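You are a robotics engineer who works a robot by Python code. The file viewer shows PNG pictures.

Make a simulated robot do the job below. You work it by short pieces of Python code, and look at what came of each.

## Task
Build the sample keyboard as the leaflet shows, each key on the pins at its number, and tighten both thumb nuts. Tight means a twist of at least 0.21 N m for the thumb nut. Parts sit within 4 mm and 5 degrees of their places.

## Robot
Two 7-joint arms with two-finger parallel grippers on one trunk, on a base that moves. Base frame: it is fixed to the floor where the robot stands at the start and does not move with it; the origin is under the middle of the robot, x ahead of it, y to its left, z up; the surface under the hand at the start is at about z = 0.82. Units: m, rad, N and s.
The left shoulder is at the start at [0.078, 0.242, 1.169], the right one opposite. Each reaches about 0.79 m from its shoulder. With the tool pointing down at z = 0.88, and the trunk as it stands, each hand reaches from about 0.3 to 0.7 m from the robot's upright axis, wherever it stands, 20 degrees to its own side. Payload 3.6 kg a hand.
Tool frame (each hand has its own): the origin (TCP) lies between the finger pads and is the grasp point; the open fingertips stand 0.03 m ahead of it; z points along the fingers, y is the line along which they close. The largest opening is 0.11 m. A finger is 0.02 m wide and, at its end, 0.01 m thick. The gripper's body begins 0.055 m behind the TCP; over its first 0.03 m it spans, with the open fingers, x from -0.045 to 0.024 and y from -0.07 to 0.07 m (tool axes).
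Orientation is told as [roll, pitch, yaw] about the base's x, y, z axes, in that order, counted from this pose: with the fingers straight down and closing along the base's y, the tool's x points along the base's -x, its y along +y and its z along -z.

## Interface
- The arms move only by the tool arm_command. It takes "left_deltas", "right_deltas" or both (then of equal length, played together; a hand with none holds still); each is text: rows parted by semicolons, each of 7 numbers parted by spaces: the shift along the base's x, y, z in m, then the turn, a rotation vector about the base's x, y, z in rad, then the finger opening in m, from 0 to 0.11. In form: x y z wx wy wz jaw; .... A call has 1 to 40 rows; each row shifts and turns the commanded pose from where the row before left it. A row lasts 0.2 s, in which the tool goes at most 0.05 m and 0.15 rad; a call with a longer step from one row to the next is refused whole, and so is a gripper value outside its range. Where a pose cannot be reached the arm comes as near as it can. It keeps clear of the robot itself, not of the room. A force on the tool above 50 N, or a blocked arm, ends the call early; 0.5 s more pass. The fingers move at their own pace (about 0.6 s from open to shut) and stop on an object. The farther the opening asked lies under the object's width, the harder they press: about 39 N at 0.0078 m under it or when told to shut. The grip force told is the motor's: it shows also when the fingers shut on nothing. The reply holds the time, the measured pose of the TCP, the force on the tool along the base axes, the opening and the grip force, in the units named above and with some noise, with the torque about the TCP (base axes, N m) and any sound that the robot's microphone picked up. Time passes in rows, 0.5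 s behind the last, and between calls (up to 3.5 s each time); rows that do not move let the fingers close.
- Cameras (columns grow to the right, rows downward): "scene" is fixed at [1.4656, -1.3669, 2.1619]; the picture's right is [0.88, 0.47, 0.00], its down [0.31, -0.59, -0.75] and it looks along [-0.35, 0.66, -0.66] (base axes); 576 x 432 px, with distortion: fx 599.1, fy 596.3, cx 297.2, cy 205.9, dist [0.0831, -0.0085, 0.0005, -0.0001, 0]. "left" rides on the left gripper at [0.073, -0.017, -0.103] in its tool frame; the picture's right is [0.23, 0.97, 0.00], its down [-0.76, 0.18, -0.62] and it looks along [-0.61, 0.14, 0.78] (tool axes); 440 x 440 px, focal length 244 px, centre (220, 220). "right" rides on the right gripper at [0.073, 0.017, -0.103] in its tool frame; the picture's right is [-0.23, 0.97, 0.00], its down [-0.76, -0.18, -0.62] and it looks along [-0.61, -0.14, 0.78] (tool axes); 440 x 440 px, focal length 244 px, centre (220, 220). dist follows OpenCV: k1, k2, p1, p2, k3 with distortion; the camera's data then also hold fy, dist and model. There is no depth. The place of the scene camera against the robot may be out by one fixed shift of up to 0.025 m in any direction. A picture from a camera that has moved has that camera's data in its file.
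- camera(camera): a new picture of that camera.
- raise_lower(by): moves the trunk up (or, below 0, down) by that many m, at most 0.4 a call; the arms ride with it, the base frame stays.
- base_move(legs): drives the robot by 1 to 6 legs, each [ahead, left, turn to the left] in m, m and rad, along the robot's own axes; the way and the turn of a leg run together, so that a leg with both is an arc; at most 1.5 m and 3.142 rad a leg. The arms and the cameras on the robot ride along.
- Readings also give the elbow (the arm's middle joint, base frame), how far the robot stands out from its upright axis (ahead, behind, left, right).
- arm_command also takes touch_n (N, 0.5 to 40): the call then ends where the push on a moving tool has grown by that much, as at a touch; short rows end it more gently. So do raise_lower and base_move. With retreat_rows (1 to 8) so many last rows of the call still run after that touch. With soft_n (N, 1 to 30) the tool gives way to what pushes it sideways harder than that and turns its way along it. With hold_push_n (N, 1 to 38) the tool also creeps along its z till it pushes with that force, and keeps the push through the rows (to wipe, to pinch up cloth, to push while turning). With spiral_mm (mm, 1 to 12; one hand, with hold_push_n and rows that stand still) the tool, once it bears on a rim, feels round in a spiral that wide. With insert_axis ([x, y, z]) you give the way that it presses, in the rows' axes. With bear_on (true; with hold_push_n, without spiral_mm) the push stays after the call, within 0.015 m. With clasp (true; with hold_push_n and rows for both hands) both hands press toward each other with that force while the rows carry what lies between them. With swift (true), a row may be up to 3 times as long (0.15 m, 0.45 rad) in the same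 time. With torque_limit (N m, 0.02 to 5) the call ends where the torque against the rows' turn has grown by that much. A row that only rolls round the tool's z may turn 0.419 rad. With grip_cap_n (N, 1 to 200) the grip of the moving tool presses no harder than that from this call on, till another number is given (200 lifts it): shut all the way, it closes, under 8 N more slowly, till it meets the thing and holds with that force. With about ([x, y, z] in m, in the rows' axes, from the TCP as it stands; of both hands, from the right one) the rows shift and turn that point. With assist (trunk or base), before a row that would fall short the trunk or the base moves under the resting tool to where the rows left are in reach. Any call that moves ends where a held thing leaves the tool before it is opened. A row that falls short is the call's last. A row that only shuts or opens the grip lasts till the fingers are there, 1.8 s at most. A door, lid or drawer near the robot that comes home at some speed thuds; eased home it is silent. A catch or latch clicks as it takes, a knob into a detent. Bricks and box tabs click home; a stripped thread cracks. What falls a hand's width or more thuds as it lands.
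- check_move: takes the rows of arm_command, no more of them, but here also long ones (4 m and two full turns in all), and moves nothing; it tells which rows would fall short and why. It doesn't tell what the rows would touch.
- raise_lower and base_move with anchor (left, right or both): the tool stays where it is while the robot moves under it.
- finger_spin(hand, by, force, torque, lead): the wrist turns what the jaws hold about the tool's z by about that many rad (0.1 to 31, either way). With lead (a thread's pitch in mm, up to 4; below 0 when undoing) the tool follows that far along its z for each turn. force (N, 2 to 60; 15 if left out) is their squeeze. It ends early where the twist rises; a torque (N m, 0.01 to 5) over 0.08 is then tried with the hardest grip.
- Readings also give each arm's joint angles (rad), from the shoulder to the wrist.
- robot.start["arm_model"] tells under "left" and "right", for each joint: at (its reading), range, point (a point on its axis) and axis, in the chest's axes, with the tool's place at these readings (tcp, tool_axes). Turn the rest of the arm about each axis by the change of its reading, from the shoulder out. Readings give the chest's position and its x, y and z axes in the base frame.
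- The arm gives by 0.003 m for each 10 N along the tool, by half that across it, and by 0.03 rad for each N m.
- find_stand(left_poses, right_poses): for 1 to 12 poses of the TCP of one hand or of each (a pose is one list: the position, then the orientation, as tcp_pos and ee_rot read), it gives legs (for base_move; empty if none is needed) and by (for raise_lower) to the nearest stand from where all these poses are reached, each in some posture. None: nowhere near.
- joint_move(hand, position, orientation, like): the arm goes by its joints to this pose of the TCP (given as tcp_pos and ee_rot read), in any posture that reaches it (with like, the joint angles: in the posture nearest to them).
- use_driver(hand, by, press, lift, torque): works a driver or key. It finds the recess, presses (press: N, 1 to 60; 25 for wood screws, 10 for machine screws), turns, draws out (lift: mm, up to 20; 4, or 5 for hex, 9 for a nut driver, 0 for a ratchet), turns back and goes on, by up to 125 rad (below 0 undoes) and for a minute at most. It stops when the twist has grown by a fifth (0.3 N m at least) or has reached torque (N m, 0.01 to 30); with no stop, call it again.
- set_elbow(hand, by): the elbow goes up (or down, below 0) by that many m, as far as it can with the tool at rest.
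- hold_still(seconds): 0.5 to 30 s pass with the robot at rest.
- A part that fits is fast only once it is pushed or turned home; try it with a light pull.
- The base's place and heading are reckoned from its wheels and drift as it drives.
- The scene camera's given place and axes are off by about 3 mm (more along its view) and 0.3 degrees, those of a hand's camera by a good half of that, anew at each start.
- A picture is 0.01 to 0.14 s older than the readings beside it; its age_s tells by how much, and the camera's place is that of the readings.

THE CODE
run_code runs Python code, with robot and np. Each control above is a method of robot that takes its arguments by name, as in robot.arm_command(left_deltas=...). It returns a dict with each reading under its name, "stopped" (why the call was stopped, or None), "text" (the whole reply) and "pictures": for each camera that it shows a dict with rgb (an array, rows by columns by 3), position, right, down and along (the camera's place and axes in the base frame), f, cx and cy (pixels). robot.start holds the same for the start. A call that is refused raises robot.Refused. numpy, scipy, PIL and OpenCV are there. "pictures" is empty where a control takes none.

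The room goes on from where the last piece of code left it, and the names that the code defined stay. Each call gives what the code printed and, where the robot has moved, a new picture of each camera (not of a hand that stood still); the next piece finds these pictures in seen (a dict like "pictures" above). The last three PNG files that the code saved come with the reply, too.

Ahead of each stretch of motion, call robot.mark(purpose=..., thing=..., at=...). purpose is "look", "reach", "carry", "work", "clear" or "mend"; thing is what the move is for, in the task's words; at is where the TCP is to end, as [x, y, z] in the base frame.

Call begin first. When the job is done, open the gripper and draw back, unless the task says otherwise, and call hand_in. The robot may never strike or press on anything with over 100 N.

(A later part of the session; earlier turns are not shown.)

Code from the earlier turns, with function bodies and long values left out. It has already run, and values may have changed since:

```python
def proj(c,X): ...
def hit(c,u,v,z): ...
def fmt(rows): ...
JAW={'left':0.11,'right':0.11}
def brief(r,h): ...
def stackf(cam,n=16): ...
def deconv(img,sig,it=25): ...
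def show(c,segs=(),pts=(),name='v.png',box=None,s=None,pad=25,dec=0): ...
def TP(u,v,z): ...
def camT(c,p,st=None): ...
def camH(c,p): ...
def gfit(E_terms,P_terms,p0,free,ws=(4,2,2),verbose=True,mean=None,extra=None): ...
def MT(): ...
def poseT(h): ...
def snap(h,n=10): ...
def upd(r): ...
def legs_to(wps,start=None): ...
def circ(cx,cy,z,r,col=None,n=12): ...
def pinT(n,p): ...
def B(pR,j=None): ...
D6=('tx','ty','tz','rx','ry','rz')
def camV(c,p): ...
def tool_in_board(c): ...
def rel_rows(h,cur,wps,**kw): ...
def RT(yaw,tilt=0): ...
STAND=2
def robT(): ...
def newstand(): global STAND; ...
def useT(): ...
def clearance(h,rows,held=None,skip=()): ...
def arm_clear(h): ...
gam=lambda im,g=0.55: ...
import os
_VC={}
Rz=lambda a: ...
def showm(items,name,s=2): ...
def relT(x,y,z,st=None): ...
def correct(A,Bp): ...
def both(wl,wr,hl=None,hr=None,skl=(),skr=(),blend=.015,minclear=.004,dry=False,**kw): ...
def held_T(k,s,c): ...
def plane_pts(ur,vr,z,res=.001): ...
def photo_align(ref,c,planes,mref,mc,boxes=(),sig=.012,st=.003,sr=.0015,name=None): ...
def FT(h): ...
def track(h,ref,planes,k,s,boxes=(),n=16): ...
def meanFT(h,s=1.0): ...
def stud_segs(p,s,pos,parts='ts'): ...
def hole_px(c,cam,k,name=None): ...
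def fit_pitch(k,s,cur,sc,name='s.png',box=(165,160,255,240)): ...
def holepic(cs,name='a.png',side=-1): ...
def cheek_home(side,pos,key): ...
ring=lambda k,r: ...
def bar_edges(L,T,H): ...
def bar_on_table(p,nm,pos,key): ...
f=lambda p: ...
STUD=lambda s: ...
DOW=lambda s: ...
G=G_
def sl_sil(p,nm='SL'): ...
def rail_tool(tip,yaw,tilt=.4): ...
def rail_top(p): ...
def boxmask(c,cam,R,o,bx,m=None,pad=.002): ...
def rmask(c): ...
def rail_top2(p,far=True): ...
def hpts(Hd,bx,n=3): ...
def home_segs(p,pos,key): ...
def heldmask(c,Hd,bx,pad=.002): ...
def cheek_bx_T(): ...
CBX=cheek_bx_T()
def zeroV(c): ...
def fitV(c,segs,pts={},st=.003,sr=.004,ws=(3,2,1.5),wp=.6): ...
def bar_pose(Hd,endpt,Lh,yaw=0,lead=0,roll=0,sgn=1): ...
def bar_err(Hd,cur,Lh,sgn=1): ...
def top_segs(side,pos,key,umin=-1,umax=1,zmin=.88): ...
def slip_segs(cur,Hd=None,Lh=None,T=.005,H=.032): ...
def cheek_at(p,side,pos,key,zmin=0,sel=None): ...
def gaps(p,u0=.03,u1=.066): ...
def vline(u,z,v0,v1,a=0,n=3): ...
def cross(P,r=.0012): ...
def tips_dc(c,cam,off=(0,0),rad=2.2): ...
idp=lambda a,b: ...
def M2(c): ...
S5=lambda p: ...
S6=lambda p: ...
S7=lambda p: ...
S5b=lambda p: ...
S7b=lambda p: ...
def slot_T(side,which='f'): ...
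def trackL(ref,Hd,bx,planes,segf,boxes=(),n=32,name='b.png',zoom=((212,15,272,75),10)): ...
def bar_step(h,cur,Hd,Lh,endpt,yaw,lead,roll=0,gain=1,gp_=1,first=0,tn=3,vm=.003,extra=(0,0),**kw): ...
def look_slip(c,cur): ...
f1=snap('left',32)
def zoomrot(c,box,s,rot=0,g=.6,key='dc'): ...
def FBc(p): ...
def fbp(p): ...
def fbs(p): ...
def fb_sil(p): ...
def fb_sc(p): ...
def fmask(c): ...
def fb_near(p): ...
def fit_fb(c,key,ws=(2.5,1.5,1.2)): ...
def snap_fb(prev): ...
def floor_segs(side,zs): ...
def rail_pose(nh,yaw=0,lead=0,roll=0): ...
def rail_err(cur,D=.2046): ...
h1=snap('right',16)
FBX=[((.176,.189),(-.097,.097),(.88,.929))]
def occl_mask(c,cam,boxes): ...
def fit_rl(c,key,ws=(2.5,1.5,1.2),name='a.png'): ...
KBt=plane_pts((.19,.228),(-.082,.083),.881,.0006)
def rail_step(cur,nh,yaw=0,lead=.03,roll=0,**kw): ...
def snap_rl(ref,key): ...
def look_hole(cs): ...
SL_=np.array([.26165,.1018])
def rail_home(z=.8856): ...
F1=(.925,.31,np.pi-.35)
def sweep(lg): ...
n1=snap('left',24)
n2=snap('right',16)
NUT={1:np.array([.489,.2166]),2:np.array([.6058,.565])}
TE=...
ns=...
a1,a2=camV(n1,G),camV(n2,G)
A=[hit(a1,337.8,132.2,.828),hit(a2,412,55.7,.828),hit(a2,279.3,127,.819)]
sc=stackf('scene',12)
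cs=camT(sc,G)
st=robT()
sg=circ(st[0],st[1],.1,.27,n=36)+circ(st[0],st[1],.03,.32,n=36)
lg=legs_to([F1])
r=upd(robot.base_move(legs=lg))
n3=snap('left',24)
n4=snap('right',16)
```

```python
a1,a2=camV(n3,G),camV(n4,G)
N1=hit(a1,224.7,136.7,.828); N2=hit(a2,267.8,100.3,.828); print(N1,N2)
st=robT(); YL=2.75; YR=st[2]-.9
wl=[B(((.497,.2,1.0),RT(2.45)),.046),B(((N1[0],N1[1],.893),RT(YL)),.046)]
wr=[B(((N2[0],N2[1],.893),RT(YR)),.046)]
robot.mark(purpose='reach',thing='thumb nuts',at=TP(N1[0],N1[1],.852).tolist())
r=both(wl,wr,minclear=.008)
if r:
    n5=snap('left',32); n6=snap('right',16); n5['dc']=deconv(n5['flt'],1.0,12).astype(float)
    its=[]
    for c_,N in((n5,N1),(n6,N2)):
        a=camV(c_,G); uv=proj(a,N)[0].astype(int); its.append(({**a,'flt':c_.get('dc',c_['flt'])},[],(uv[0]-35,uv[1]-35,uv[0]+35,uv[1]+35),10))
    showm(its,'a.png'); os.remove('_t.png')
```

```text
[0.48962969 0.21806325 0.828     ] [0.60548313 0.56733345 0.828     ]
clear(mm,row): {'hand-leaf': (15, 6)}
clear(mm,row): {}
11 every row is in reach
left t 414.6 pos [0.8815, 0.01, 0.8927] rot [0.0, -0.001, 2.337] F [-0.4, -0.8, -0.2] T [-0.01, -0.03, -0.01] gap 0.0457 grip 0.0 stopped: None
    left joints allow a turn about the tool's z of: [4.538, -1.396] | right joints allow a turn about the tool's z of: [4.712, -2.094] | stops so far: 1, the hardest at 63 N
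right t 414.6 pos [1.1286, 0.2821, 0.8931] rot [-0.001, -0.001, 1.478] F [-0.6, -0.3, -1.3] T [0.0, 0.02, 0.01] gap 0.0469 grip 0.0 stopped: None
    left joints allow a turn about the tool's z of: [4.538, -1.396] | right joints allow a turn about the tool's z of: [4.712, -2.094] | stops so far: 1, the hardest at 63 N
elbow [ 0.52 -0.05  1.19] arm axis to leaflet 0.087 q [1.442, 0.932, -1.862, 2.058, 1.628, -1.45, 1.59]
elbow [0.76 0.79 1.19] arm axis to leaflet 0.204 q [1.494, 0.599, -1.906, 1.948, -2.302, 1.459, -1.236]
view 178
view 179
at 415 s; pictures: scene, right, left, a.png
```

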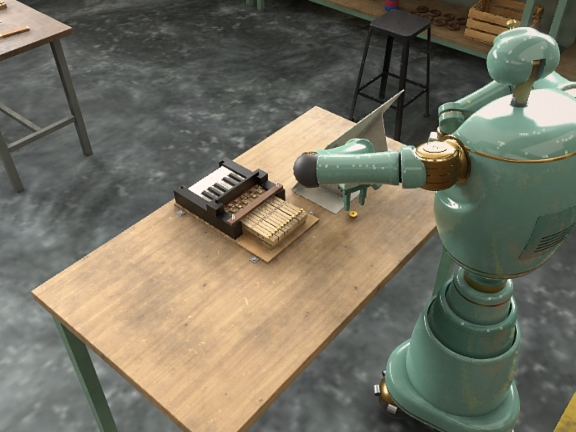

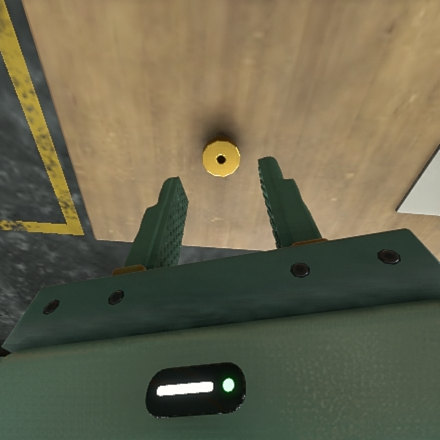

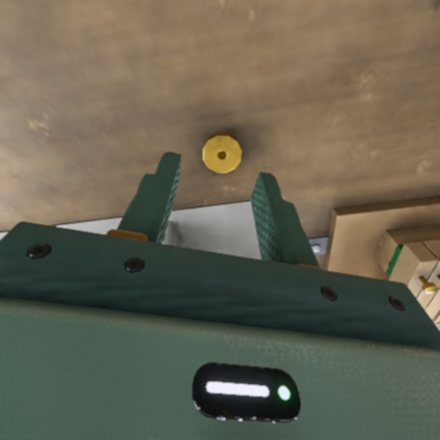

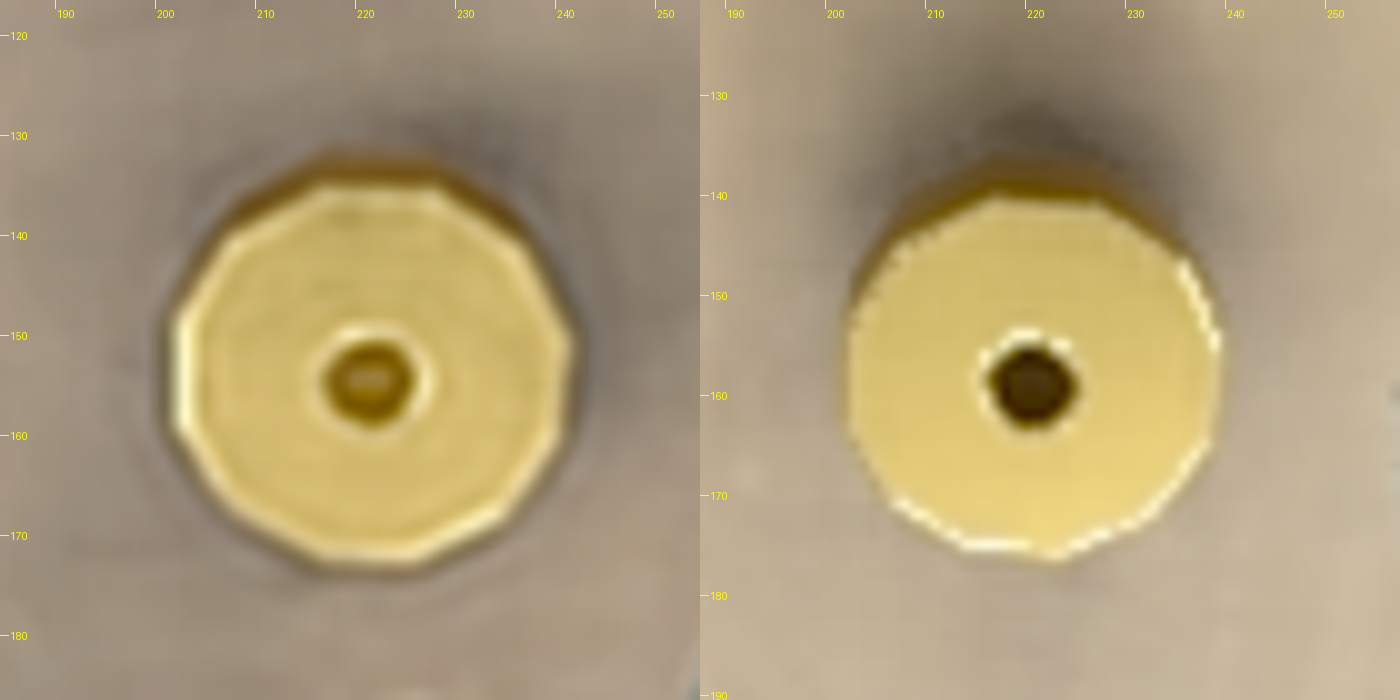

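```python
def nut_segs(p,n,pos,z0=None,hole=True):
    z0=p['zt'] if z0 is None else z0; c=np.array([p[n+'u'],p[n+'v']]); R=p['NR']/np.cos(np.pi/12); an=p[n+'a']+np.pi/12+np.arange(13)*np.pi/6
    V=c+R*np.c_[np.cos(an),np.sin(an)]; sg=[(np.r_[V[i],z0+p['NH']],np.r_[V[i+1],z0+p['NH']]) for i in range(12)]
    key=(n,tuple(np.round(pos,3)))
    if key not in _VC: d=(pos[:2]-c)/np.linalg.norm(pos[:2]-c); _VC[key]=[i for i in range(12) if ((V[i]+V[i+1])/2-c)@d>.8*p['NR']]
    sg+=[(np.r_[V[i],z0],np.r_[V[i+1],z0]) for i in _VC[key]]
    return sg+(circ(*c,z0+p['NH'],p['Nh'],n=12) if hole else [])
G.update(NR=.0138,NH=.008,Nh=.0032)
for n,c_,uvc,uvv in(('A',n5,(221.5,154.5),(228.3,134.8)),('B',n6,(220.6,159.2),(227.5,140.7))):
    zeroV(c_); a=camV(c_,G); q=hit(a,*uvc,.827); w_=hit(a,*uvv,.827); G[n+'u'],G[n+'v']=q[:2]; G[n+'a']=float((np.arctan2(*(w_-q)[1::-1])-np.pi/12)%(np.pi/6)); print(n,q,np.linalg.norm(w_-q),G[n+'a'])
pa,pb=camV(n5,G)['position'],camV(n6,G)['position']
pn=gfit([(lambda p:camV(n5,p),lambda p:nut_segs(p,'A',pa),1),(lambda p:camV(n6,p),lambda p:nut_segs(p,'B',pb),1)],[],G,{'Au':.002,'Av':.002,'Aa':.1,'Bu':.002,'Bv':.002,'Ba':.1,'NR':.001,'NH':.003,'Nh':.001},ws=(2,1.5,1.2))
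its=[]
for c_,n,ps in((n5,'A',pa),(n6,'B',pb)):
    a=camV(c_,G); uv=proj(a,np.array([pn[n+'u'],pn[n+'v'],.826]))[0].astype(int); its.append(({**a,'flt':c_.get('dc',c_['flt'])},nut_segs(pn,n,ps),(uv[0]-30,uv[1]-30,uv[0]+30,uv[1]+30),10))
showm(its,'a.png'); os.remove('_t.png')
```

```text
A [0.4876067  0.21743622 0.827     ] 0.0150712584967338 0.30736702523852344
B [0.60705659 0.5697227  0.827     ] 0.014836407072080079 0.01257039918974634
Au 487.45±0.08, Av 217.43±0.04, Aa 315.12±12.75, Bu 606.89±0.05, Bv 569.68±0.08, Ba 15.53±14.15, NR 14.12±0.03, NH 8.25±0.18, Nh 3.21±0.05
  n/med: [(75, 0.13), (76, 0.19)]
at 415 s; pictures: a.png
```

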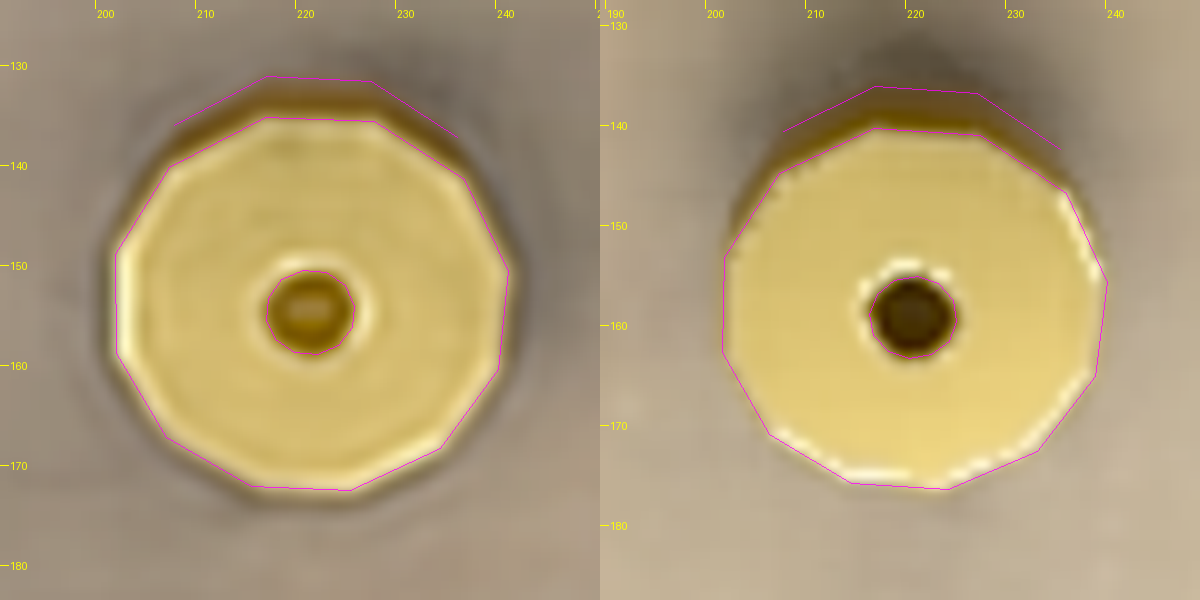

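```python
G.update(pn); G['NR']=.0143; G['NH']=.0085
YL=G['Aa']+5*np.pi/6; YR=G['Ba']+4*np.pi/6; print(YL,YR)
curl=tool_in_board(n5); curr=tool_in_board(n6)
tl=np.array([G['Au'],G['Av'],.8545]); tr=np.array([G['Bu'],G['Bv'],.8545])
a=rel_rows('left',curl,[(tl+[0,0,.012],RT(YL),.041)],n=2,ease=False)+[[0,0,-.008,0,0,0,.04],[0,0,-.004,0,0,0,.04]]
b=rel_rows('right',curr,[(tr+[0,0,.012],RT(YR),.041)],n=2,ease=False)+[[0,0,-.008,0,0,0,.04],[0,0,-.004,0,0,0,.04]]
print(robot.check_move(left_deltas=fmt(a),right_deltas=fmt(b))['text']); clearance('left',a)
r=upd(robot.arm_command(left_deltas=fmt(a),right_deltas=fmt(b))); JAW['left']=JAW['right']=.04; brief(r,'left'); brief(r,'right'); arm_clear('left')
def nutmask(c,n):
    return boxmask(c,camV(c,G),np.eye(3),np.array([G[n+'u'],G[n+'v'],G['zt']]),((-.022,.022),(-.022,.022),(0,.01)))
PA=plane_pts((.45,.60),(.09,.35),G['zt'],.0008); PB=plane_pts((.49,.70),(.45,.66),G['zt'],.0008)
def snapN(h,ref,n,PL):
    c=snap(h,32 if h=='left' else 16)
    if h=='left': c['dc']=deconv(c['flt'],1.0,12).astype(float)
    for j,a_ in enumerate(D6): G['V%d'%c['id']+a_]=G['V%d'%ref['id']+a_] if j<3 else 0.
    G.update(photo_align(ref,c,[PL],nutmask(ref,n),nutmask(c,n),sr=.004)); return c
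def fitN(c,n,free={}):
    ps=camV(c,G)['position']; p=gfit([(lambda p:camV(c,p),lambda p:nut_segs(p,n,ps),1)],[],G,{n+'u':.002,n+'v':.002,n+'a':.1,**free},ws=(3,1.5,1.2))
    t_,R_=tool_in_board(c); o=R_.T@(np.array([p[n+'u'],p[n+'v'],G['zt']])-t_); print('nut bottom in tool',(o*1000).round(2),'tool',t_.round(4),'tilt',(R_[:2,2]*1000).round(1)); 
    a=camV(c,G); uv=proj(a,np.array([p[n+'u'],p[n+'v'],.826]))[0].astype(int)
    return p,({**a,'flt':c.get('dc',c['flt'])},nut_segs(p,n,ps),(uv[0]-45,uv[1]-40,uv[0]+45,uv[1]+40),7),(o,R_.T)
n7=snapN('left',n5,'A',PA); n8=snapN('right',n6,'B',PB)
pA,iA,_=fitN(n7,'A'); pB,iB,_=fitN(n8,'B'); showm([iA,iB],'a.png'); os.remove('_t.png')
```

```text
2.933111668513778 2.1099235497619806
every row is in reach
clear(mm,row): {'hand-leaf': (25, 1)}
left t 415.7 pos [0.88, 0.0049, 0.8561] rot [0.004, -0.003, 2.522] F [0.0, -0.4, 0.8] T [0.02, 0.01, 0.06] gap 0.0404 grip 0.0 stopped: None
    left joints allow a turn about the tool's z of: [4.712, -1.222] | right joints allow a turn about the tool's z of: [4.887, -1.92] | stops so far: 1, the hardest at 63 N
right t 415.7 pos [1.127, 0.2836, 0.855] rot [-0.002, 0.0, 1.7] F [0.5, -0.3, -0.3] T [0.0, -0.02, -0.01] gap 0.0409 grip 0.0 stopped: None
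    left joints allow a turn about the tool's z of: [4.712, -1.222] | right joints allow a turn about the tool's z of: [4.887, -1.92] | stops so far: 1, the hardest at 63 N
elbow [ 0.52 -0.04  1.17] arm axis to leaflet 0.093 q [1.375, 0.899, -1.901, 1.983, 1.529, -1.365, 1.742]
view 180
photo [-0.62  0.98 -0.99 -1.1  -1.09 -1.  ] ± [0.39 0.35 0.23 1.76 2.8  0.9 ] n [30361] ncc [0.9]
view 181
photo [ 1.03  0.18 -0.4  -0.2  -1.18  0.47] ± [0.3  0.32 0.21 2.06 1.73 1.04] n [27078] ncc [0.88]
Au 486.79±0.03, Av 217.05±0.04, Aa 323.79±10.85
  n/med: [(85, 0.15)]
nut bottom in tool [-1.75 -0.77 36.01] tool [0.4884 0.2162 0.855 ] tilt [-1.3 -6.2]
Bu 606.09±0.04, Bv 570.10±0.03, Ba 28.37±12.31
  n/med: [(84, 0.27)]
nut bottom in tool [-1.14 -0.75 35.54] tool [0.6059 0.5687 0.8545] tilt [3.6 0.3]
at 416 s; pictures: scene, right, left, a.png
```

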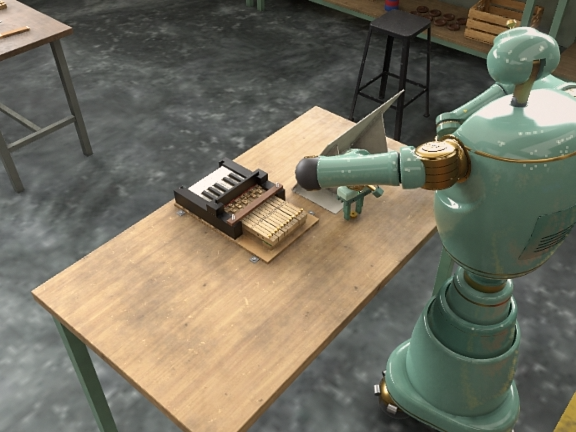

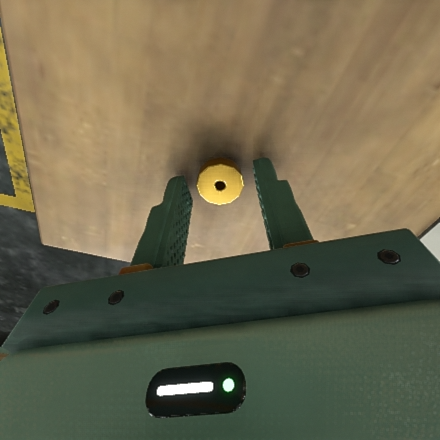

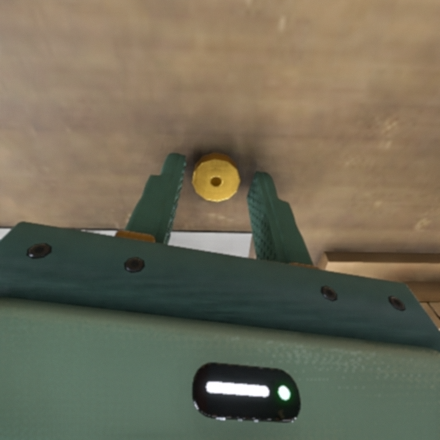

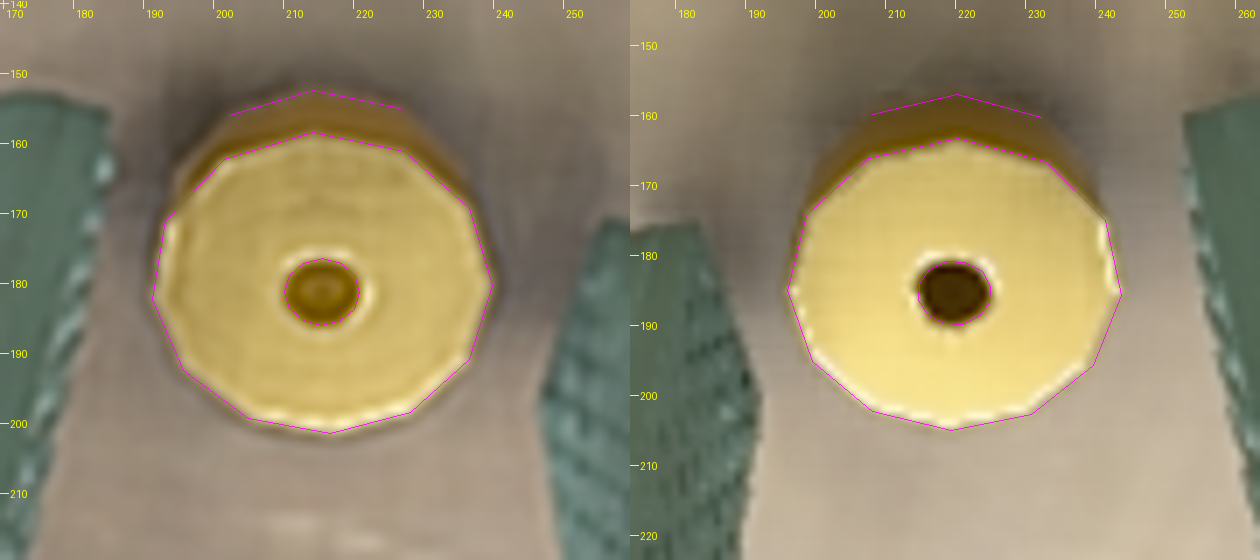

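```python
G['Nz']=G['zt']
def NS(n,c):
    ps=camV(c,G)['position']; return (lambda p:camV(c,p),lambda p:nut_segs(p,n,ps,z0=p['Nz']),1)
for nm,terms in(('A',[NS('A',n5),NS('A',n7)]),('B',[NS('B',n6),NS('B',n8)])):
    p=gfit(terms,[],G,{nm+'u':.003,nm+'v':.003,nm+'a':.1,'NR':.001,'NH':.003,'Nh':.001,'Nz':.006},ws=(2.5,1.5,1.2))
its=[]
for c_,n in((n1,'A'),(n2,'B')):
    a=camV(c_,G); uv=proj(a,np.array([G[n+'u'],G[n+'v'],.826]))[0].astype(int); its.append((a,[],(uv[0]-22,uv[1]-22,uv[0]+22,uv[1]+22),12))
showm(its+[(cs,[],(343,204,363,224),26)],'a.png'); os.remove('_t.png')
zoomrot(f1,(112,160,150,192),14,180).save('b.png')
```

```text
Au 489.76±0.17, Av 217.07±0.03, Aa 320.31±8.20, NR 13.72±0.04, NH 8.25±0.14, Nh 3.09±0.04, Nz 824.50±0.36
  n/med: [(76, 0.14), (85, 0.15)]
Bu 607.11±0.05, Bv 567.14±0.17, Ba 20.27±8.87, NR 13.50±0.04, NH 8.87±0.14, Nh 3.21±0.05, Nz 823.88±0.35
  n/med: [(75, 0.17), (86, 0.18)]
at 416 s; pictures: a.png, b.png
```

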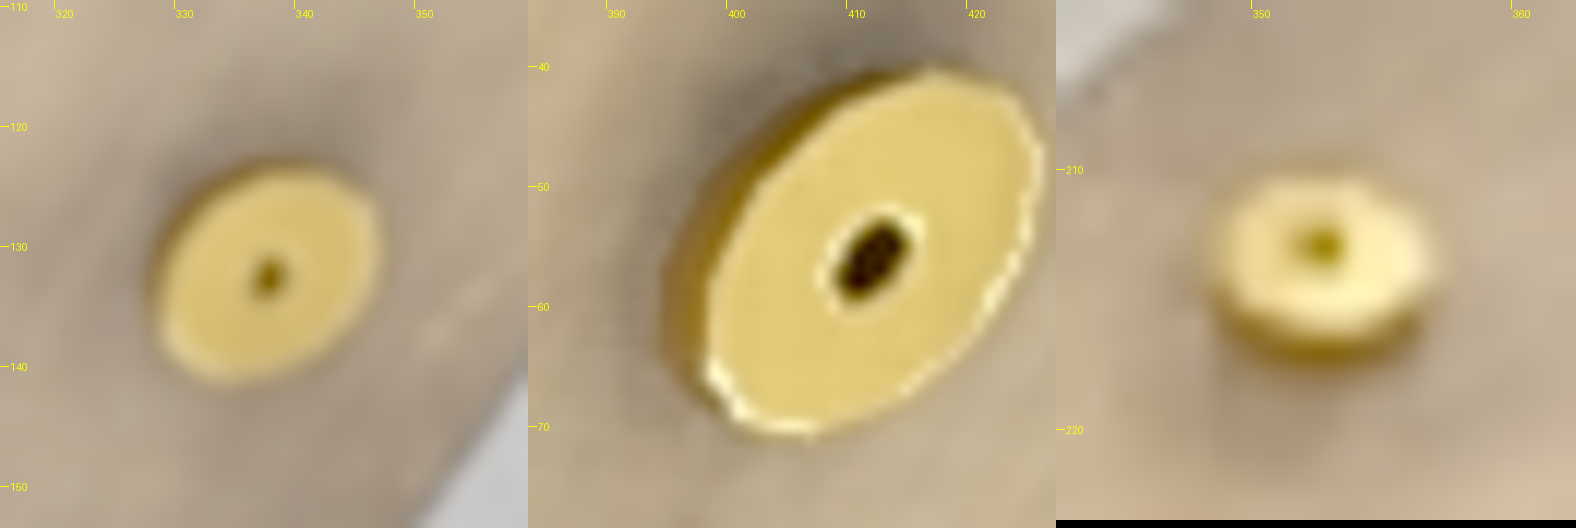

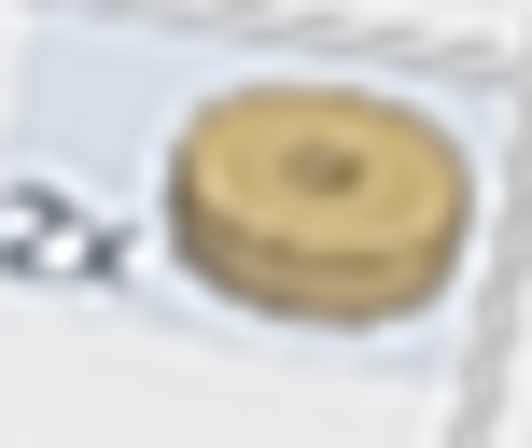

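```python
G['Nz']=.8242; G.update(Au=.4897,Av=.2171,Bu=.6071,Bv=.5671,NR=.0136)
G.update(gfit([NS('A',n5),NS('A',n7),NS('B',n6),NS('B',n8)],[],G,{'Au':.003,'Av':.003,'Aa':.1,'Bu':.003,'Bv':.003,'Ba':.1,'NR':.001,'NH':.003,'Nh':.001,'Nz':.006},ws=(2.5,1.5,1.2)))
def fitN(c,n,free={}):
    ps=camV(c,G)['position']; p=gfit([NS(n,c)],[],G,{n+'u':.002,n+'v':.002,n+'a':.1,**free},ws=(3,1.5,1.2))
    t_,R_=tool_in_board(c); o=R_.T@(np.array([p[n+'u'],p[n+'v'],p['Nz']+p['NH']])-t_); print('nut top in tool',(o*1000).round(2),'tool',t_.round(4),'tilt',(R_[:2,2]*1000).round(1))
    a=camV(c,G); uv=proj(a,np.array([p[n+'u'],p[n+'v'],.83]))[0].astype(int)
    return p,({**a,'flt':c.get('dc',c['flt'])},nut_segs(p,n,ps,z0=p['Nz']),(uv[0]-45,uv[1]-40,uv[0]+45,uv[1]+40),7),(o,R_.T)
pA,iA,oA=fitN(n7,'A'); pB,iB,oB=fitN(n8,'B')
# the fingers as the calibration sees them
def pads(c):
    g=c['gap']/2; return [(np.array([x0,s*g,z0]),np.array([x1,s*g,z1])) for s in(-1,1) for (x0,z0,x1,z1) in((-.01,.03,.01,.03),(.01,.03,.01,0),(-.01,.03,-.01,0))]
showm([({**camH(c_,G),'flt':np.clip(c_.get('dc',c_['flt'])*1.5,0,255)},pads(c_),(155,140,285,240),6) for c_ in(n7,n8)],'a.png'); os.remove('_t.png')
```

```text
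Au 489.82±0.12, Av 217.07±0.03, Aa 318.46±8.32, Bu 607.10±0.04, Bv 567.12±0.12, Ba 18.52±9.00, NR 13.62±0.03, NH 8.52±0.10, Nh 3.15±0.03, Nz 824.29±0.26
  n/med: [(76, 0.21), (86, 0.15), (76, 0.17), (87, 0.2)]
Au 489.82±0.03, Av 217.06±0.03, Aa 319.62±10.71
  n/med: [(86, 0.15)]
nut top in tool [ 1.22 -1.32 22.2 ] tool [0.4884 0.2162 0.855 ] tilt [-1.3 -6.2]
Bu 607.08±0.04, Bv 567.11±0.03, Ba 20.04±11.63
  n/med: [(87, 0.19)]
nut top in tool [ 1.96 -0.12 21.73] tool [0.6059 0.5687 0.8545] tilt [3.6 0.3]
at 416 s; pictures: a.png
```

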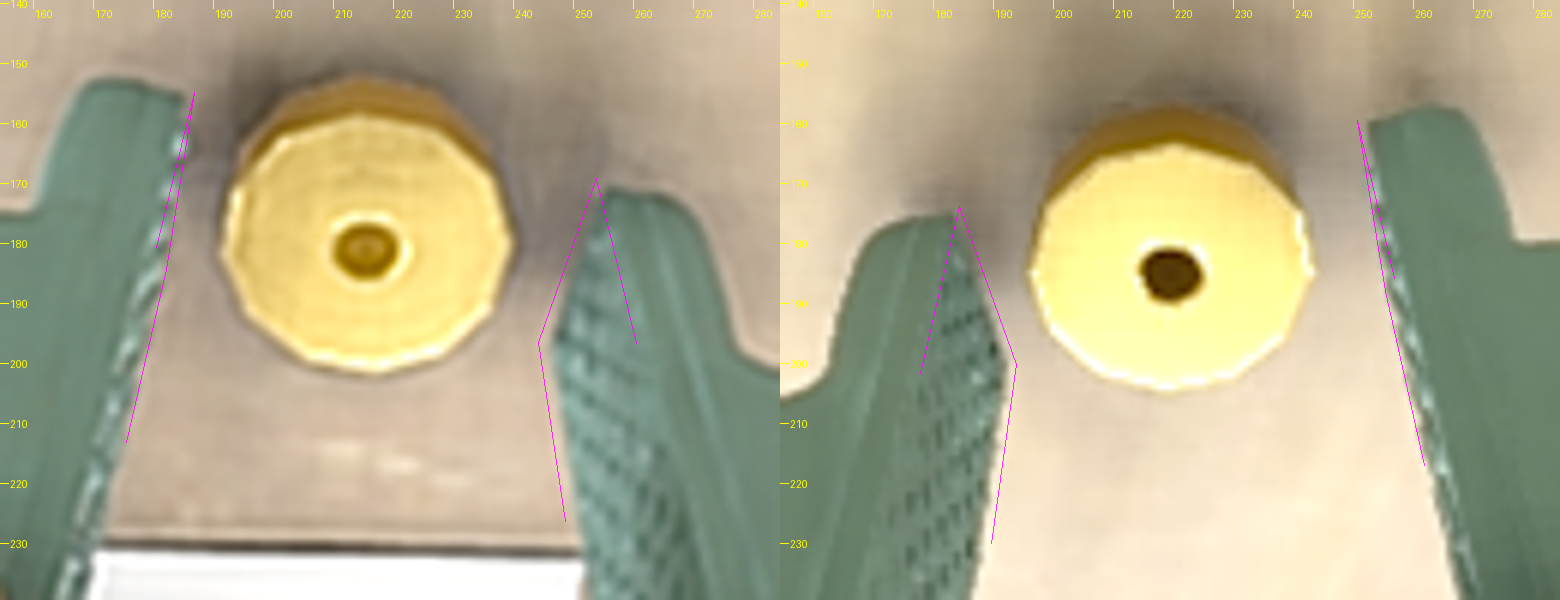

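```python
def shift_rows(c,o,dz,jaw,g=.85):
    t_,R_=tool_in_board(c); d=R_@np.array([o[0],o[1],0])*g; d[2]=dz; return [[*(MT().T@d),0,0,0,jaw]]
a=shift_rows(n7,oA[0],-.001,.034); b=shift_rows(n8,oB[0],-.0008,.034)
r=upd(robot.arm_command(left_deltas=fmt(a),right_deltas=fmt(b))); JAW['left']=JAW['right']=.034; brief(r,'left'); brief(r,'right')
n9=snapN('left',n7,'A',PA); n10=snapN('right',n8,'B',PB)
pA,iA,oA=fitN(n9,'A'); pB,iB,oB=fitN(n10,'B'); showm([iA,iB],'a.png'); os.remove('_t.png')
```

```text
left t 416.5 pos [0.8811, 0.0078, 0.8558] rot [0.004, -0.002, 2.522] F [0.2, -0.2, 0.3] T [0.04, 0.0, 0.0] gap 0.0336 grip 0.1 stopped: None
    left joints allow a turn about the tool's z of: [4.712, -1.222] | right joints allow a turn about the tool's z of: [4.887, -1.92] | stops so far: 1, the hardest at 63 N
right t 416.5 pos [1.1261, 0.282, 0.853] rot [-0.002, 0.002, 1.7] F [-0.5, 0.7, 0.6] T [0.01, -0.02, 0.06] gap 0.0338 grip 0.0 stopped: None
    left joints allow a turn about the tool's z of: [4.712, -1.222] | right joints allow a turn about the tool's z of: [4.887, -1.92] | stops so far: 1, the hardest at 63 N
view 182
photo [-0.85 -0.15 -0.23 -0.85  1.08 -2.84] ± [0.37 0.33 0.22 1.66 2.61 0.88] n [32155] ncc [0.94]
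view 183
photo [ 0.74  0.55  0.13  0.29 -1.03  2.02] ± [0.29 0.33 0.21 2.18 1.69 0.96] n [29385] ncc [0.92]
Au 489.76±0.03, Av 216.99±0.04, Aa 315.06±12.98
  n/med: [(71, 0.18)]
nut top in tool [ 0.84  0.   21.4 ] tool [0.489  0.2173 0.8542] tilt [-1.8 -6.3]
Bu 607.16±0.04, Bv 567.17±0.03, Ba 11.35±13.16
  n/med: [(75, 0.24)]
nut top in tool [-0.79 -0.3  20.59] tool [0.6072 0.5664 0.8534] tilt [ 3.3 -0.6]
at 417 s; pictures: scene, right, left, a.png
```

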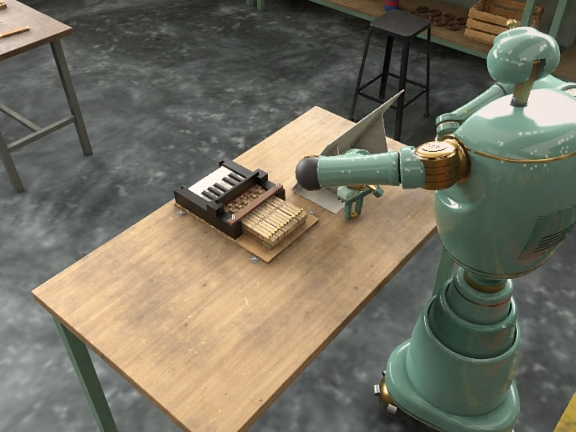

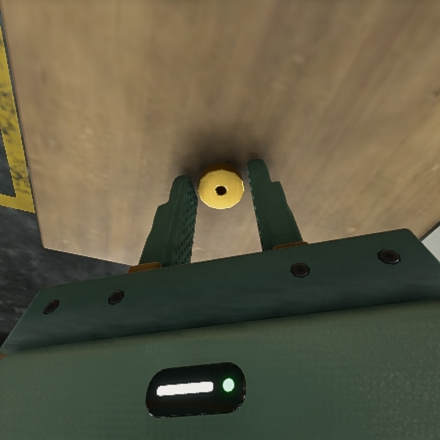

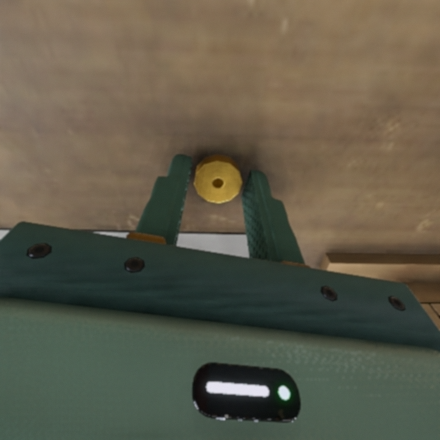

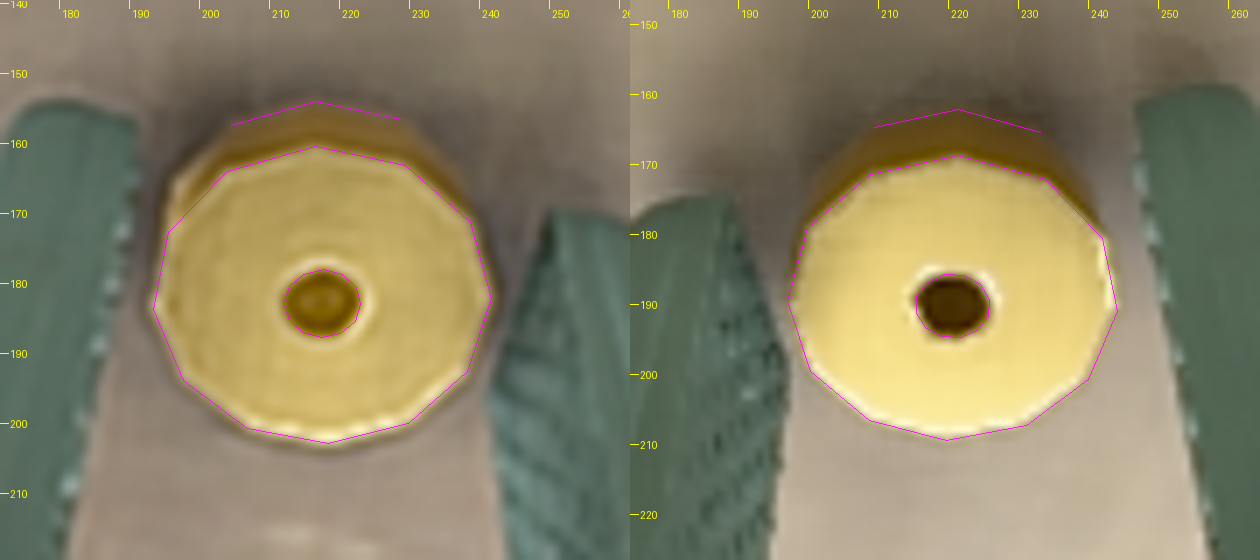

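```python
a=shift_rows(n9,oA[0],0,.034,g=.9)+[[0,0,0,0,0,0,.034],[0,0,0,0,0,0,0]]; b=shift_rows(n10,oB[0],0,.034,g=.6)+[[0,0,0,0,0,0,.034],[0,0,0,0,0,0,0]]
r=upd(robot.arm_command(left_deltas=fmt(a),right_deltas=fmt(b))); JAW['left']=JAW['right']=0; brief(r,'left'); brief(r,'right')
n11=snapN('left',n9,'A',PA); n12=snapN('right',n10,'B',PB)
pA,iA,oA=fitN(n11,'A'); pB,iB,oB=fitN(n12,'B'); showm([iA,iB],'a.png'); os.remove('_t.png')
```

```text
left t 417.5 pos [0.8813, 0.0073, 0.8549] rot [0.004, -0.002, 2.522] F [0.2, -0.2, 0.6] T [0.04, 0.01, 0.01] gap 0.027 grip 38.7 stopped: None
    left joints allow a turn about the tool's z of: [4.712, -1.222] | right joints allow a turn about the tool's z of: [4.887, -1.92] | stops so far: 1, the hardest at 63 N
right t 417.5 pos [1.1273, 0.2825, 0.8542] rot [-0.002, 0.002, 1.697] F [-0.8, 0.5, 0.5] T [0.0, 0.02, 0.01] gap 0.0271 grip 39.2 stopped: None
    left joints allow a turn about the tool's z of: [4.712, -1.222] | right joints allow a turn about the tool's z of: [4.887, -1.92] | stops so far: 1, the hardest at 63 N
view 184
photo [-0.65  0.16  0.86  0.36  1.81 -0.3 ] ± [0.36 0.33 0.22 1.67 2.57 0.88] n [32953] ncc [0.94]
view 185
photo [-0.43 -0.22 -0.59 -0.08 -0.76  0.89] ± [0.29 0.33 0.21 2.18 1.68 0.95] n [29777] ncc [0.92]
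Au 489.72±0.03, Av 216.94±0.06, Aa 324.45±14.70
  n/med: [(56, 0.15)]
nut top in tool [-0.05  0.12 20.81] tool [0.4898 0.2172 0.8536] tilt [-1.8 -6.1]
Bu 607.08±0.06, Bv 567.34±0.04, Ba 18.08±15.30
  n/med: [(56, 0.21)]
nut top in tool [ 0.87 -0.04 21.06] tool [0.6065 0.5681 0.8539] tilt [3.4 0.4]
at 418 s; pictures: scene, right, left, a.png
```

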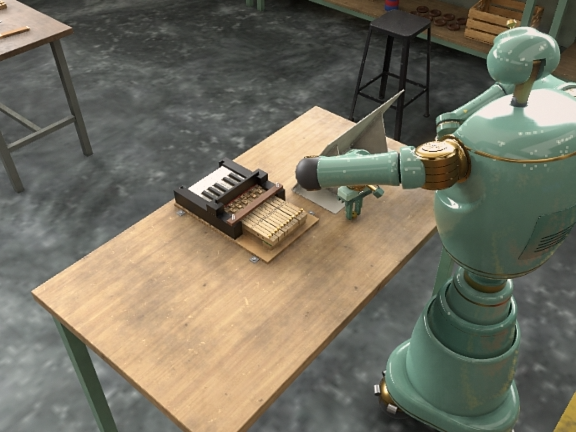

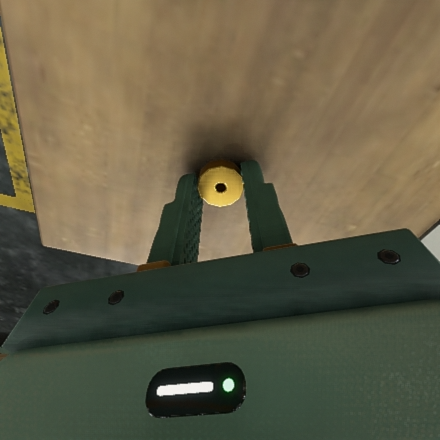

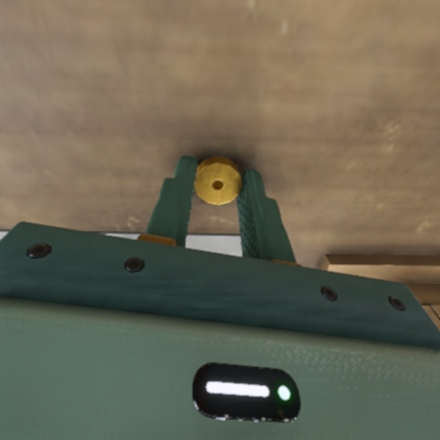

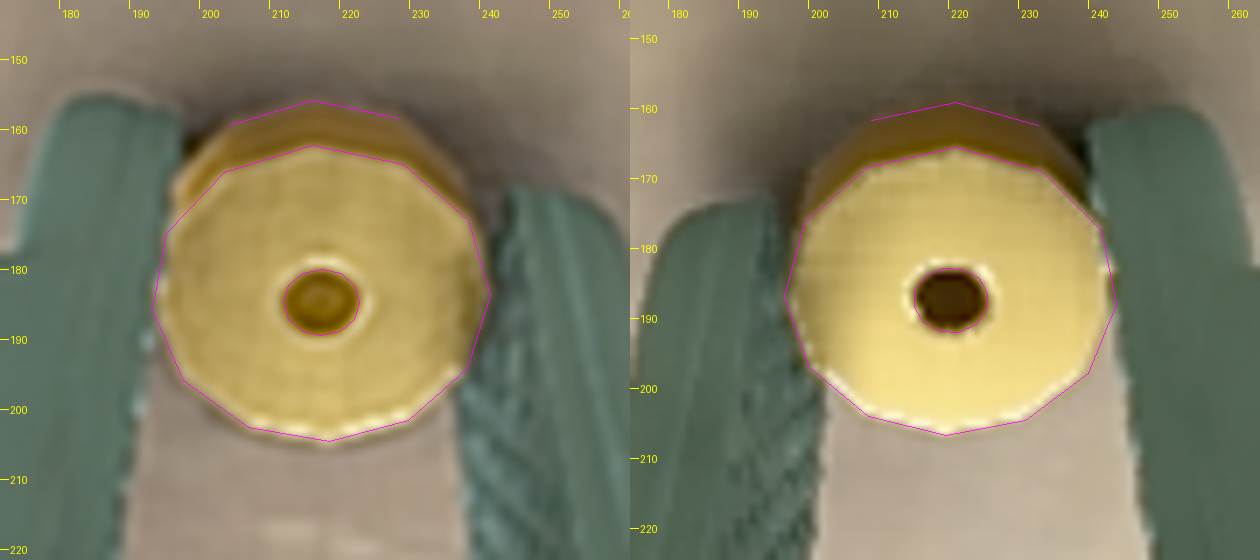

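```python
NHT=G['Nz']+G['NH']-G['zt']
NL=(oA[0]+oA[1]@[0,0,-NHT],oA[1]@Rz(pA['Aa'])); NRt=(oB[0]+oB[1]@[0,0,-NHT],oB[1]@Rz(pB['Ba'])); print(NL[0],NRt[0],NHT)
nb=((-.015,.015),(-.015,.015),(0,.0142)); NLP=hpts(NL,nb); NRP=hpts(NRt,nb)
pl,Rl=poseT('left'); pr,Rr=poseT('right'); st=robT(); YL=2.93
hv=np.array([*SL_,.9915])
wl=[B((pl+[0.003,0,.04],Rl),0),B(((.485,.10,.97),RT(YL)),0),B(((.43,.06,.995),RT(YL)),0),B(((.31,.07,1.0),RT(YL)),0),B((hv,RT(YL)),0)]
wr=[B((pr+[0,0,.04],Rr),0),B((relT(.36,-.18,1.03),RT(st[2]-.68)),0)]
robot.mark(purpose='carry',thing='left thumb nut',at=TP(*SL_,.949).tolist())
r=both(wl,wr,hl=NLP,hr=NRP,minclear=.012,blend=.025)
if r:
    def snapH(h,Hd):
        c=snap(h,32 if h=='left' else 16); c['dc']=deconv(c['flt'],1.0,12).astype(float) if h=='left' else c['flt']; c['mask2']=heldmask(c,Hd,nb,pad=.001); zeroV(c); FT(h); return c
    q1=snapH('left',NL); a=camV(q1,G)
    show({**a,'rgb':gam(q1['dc'],.6)},cheek_at(G,1,a['position'],'q1',.88)+rail_home()+circ(*SL_,.9147,.003),[pinT(i,G) for i in range(1,13)],name='a.png',box=(0,0,440,280),s=3)
```

```text
[-0.00004509  0.00003237  0.03461377] [0.00085399 0.00000485 0.03487025] 0.013808875706135426
clear(mm,row): {'hand-leaf': (35, 1), 'hand-studL': (49, 12), 'held-leaf': (35, 1), 'held-studL': (43, 12)}
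clear(mm,row): {}
12 every row is in reach
left t 420.5 pos [0.6256, -0.0081, 0.9939] rot [-0.004, 0.001, 2.521] F [0.1, -0.3, 0.4] T [-0.04, -0.01, 0.04] gap 0.027 grip 38.9 stopped: None
    left joints allow a turn about the tool's z of: [4.014, -2.269] | right joints allow a turn about the tool's z of: [5.061, -1.571] | stops so far: 1, the hardest at 63 N
right t 420.5 pos [1.1797, 0.2951, 1.0298] rot [0.004, -0.002, 1.701] F [0.3, 0.5, -0.3] T [0.02, 0.02, 0.0] gap 0.0271 grip 39.1 stopped: None
    left joints allow a turn about the tool's z of: [4.014, -2.269] | right joints allow a turn about the tool's z of: [5.061, -1.571] | stops so far: 1, the hardest at 63 N
elbow [ 0.51 -0.04  1.23] arm axis to leaflet 0.177 q [1.614, 0.915, -1.7, 1.183, 2.115, -1.676, 0.92]
elbow [0.81 0.83 1.28] arm axis to leaflet 0.28 q [1.836, 0.827, -1.864, 2.25, -2.08, 1.634, -1.546]
view 186
force [ 0.2 -0.2  0.4] torque [-0.03 -0.03  0.04]
at 421 s; pictures: scene, right, left, a.png
```

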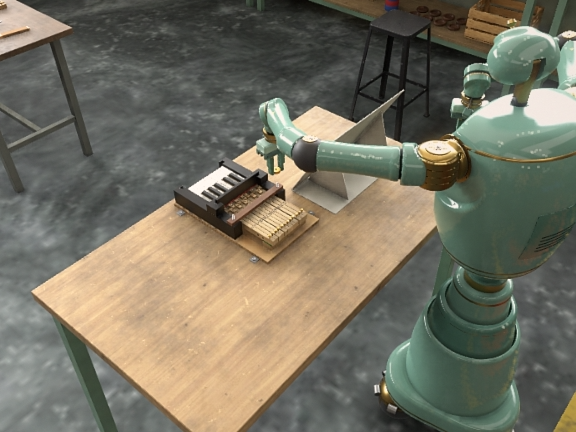

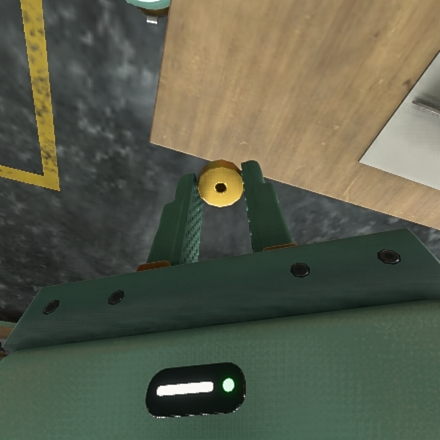

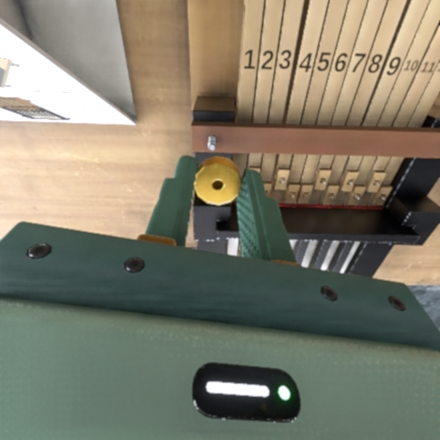

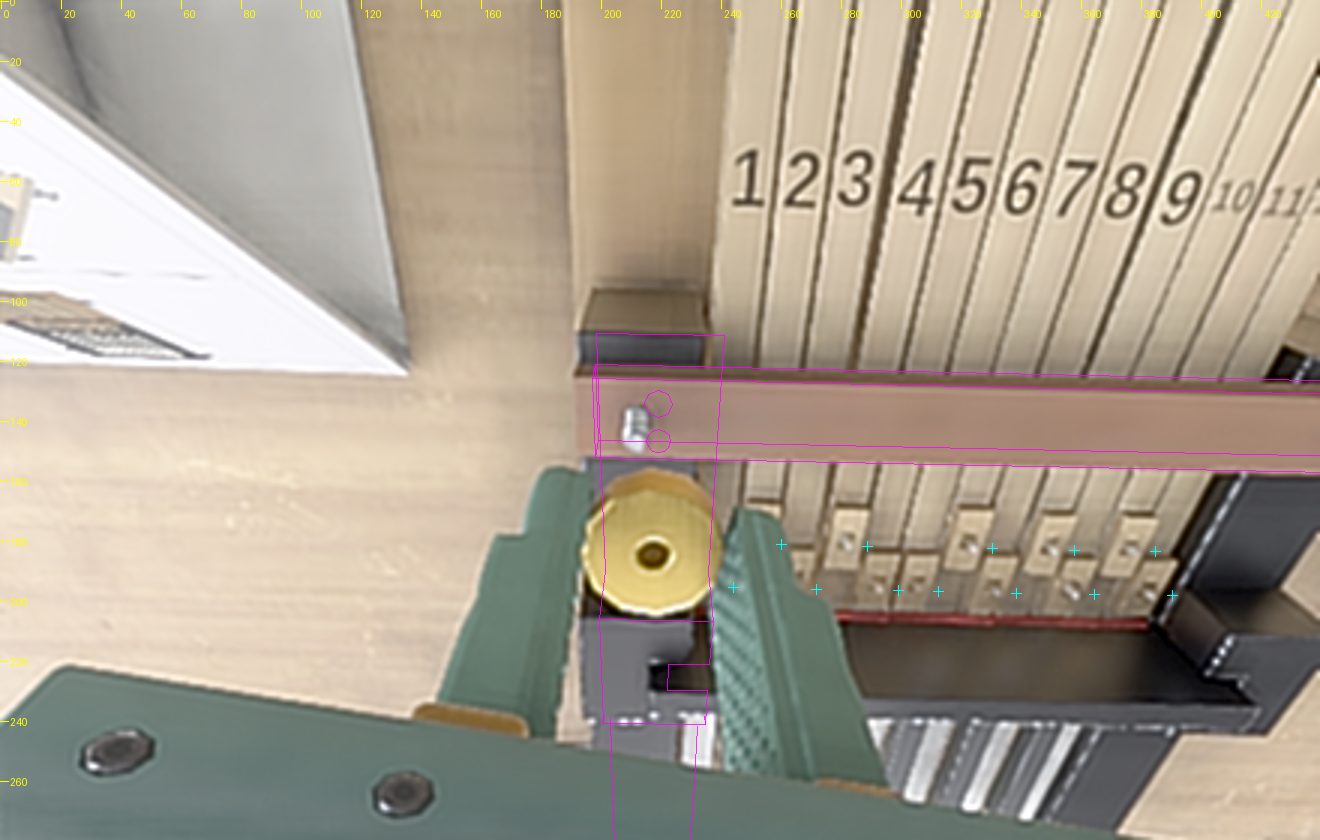

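```python
RBX=[((.2485,.273),(-.122,.122),(.885,.8985))]
for j,a_ in enumerate(D6): G['V%d'%q1['id']+a_]=[0,-.0058,0,0,0,0][j]
KN2=plane_pts((.278,.375),(-.082,.083),.876,.0008)
G.update(photo_align(h1,q1,[KN2,KBt],h1['mask2'],q1['mask2'],CBX+FBX+RBX,st=.01,sr=.004,name='b.png'))
a=camV(q1,G); tp=tips_dc(q1,a); print({k:(np.array(v)-proj(a,pinT(k,G))[0]).round(1).tolist() for k,v in tp.items()})
t_,R_=tool_in_board(q1); print(t_,R_[:,2])
dc={**a,'flt':q1['dc']}; ss=circ(*SL_,.9147,.002,n=16)+circ(*SL_,.8976,.003,n=16)
showm([(dc,[],(190,115,240,165),12),(dc,ss+rail_home()+cheek_at(G,1,a['position'],'q1',.88),(190,115,240,165),12)],'a.png'); os.remove('_t.png')
```

```text
photo [ 2.6  -4.41 -0.46 -4.26 12.13  8.74] ± [0.12 0.06 0.08 0.3  0.46 0.24] n [13319, 6270] ncc [0.95, 0.65]
{4: [0.5, -0.0], 5: [0.6, -0.1], 6: [0.4, -0.6], 7: [0.9, 0.2], 8: [0.7, 0.0], 9: [0.9, 0.3], 10: [1.1, 0.3], 11: [0.3, -0.4], 12: [0.8, -0.2]}
[0.26310163 0.09707297 0.99349123] [-0.01173927 -0.00033768 -0.99993626]
at 421 s; pictures: b.png, a.png
```

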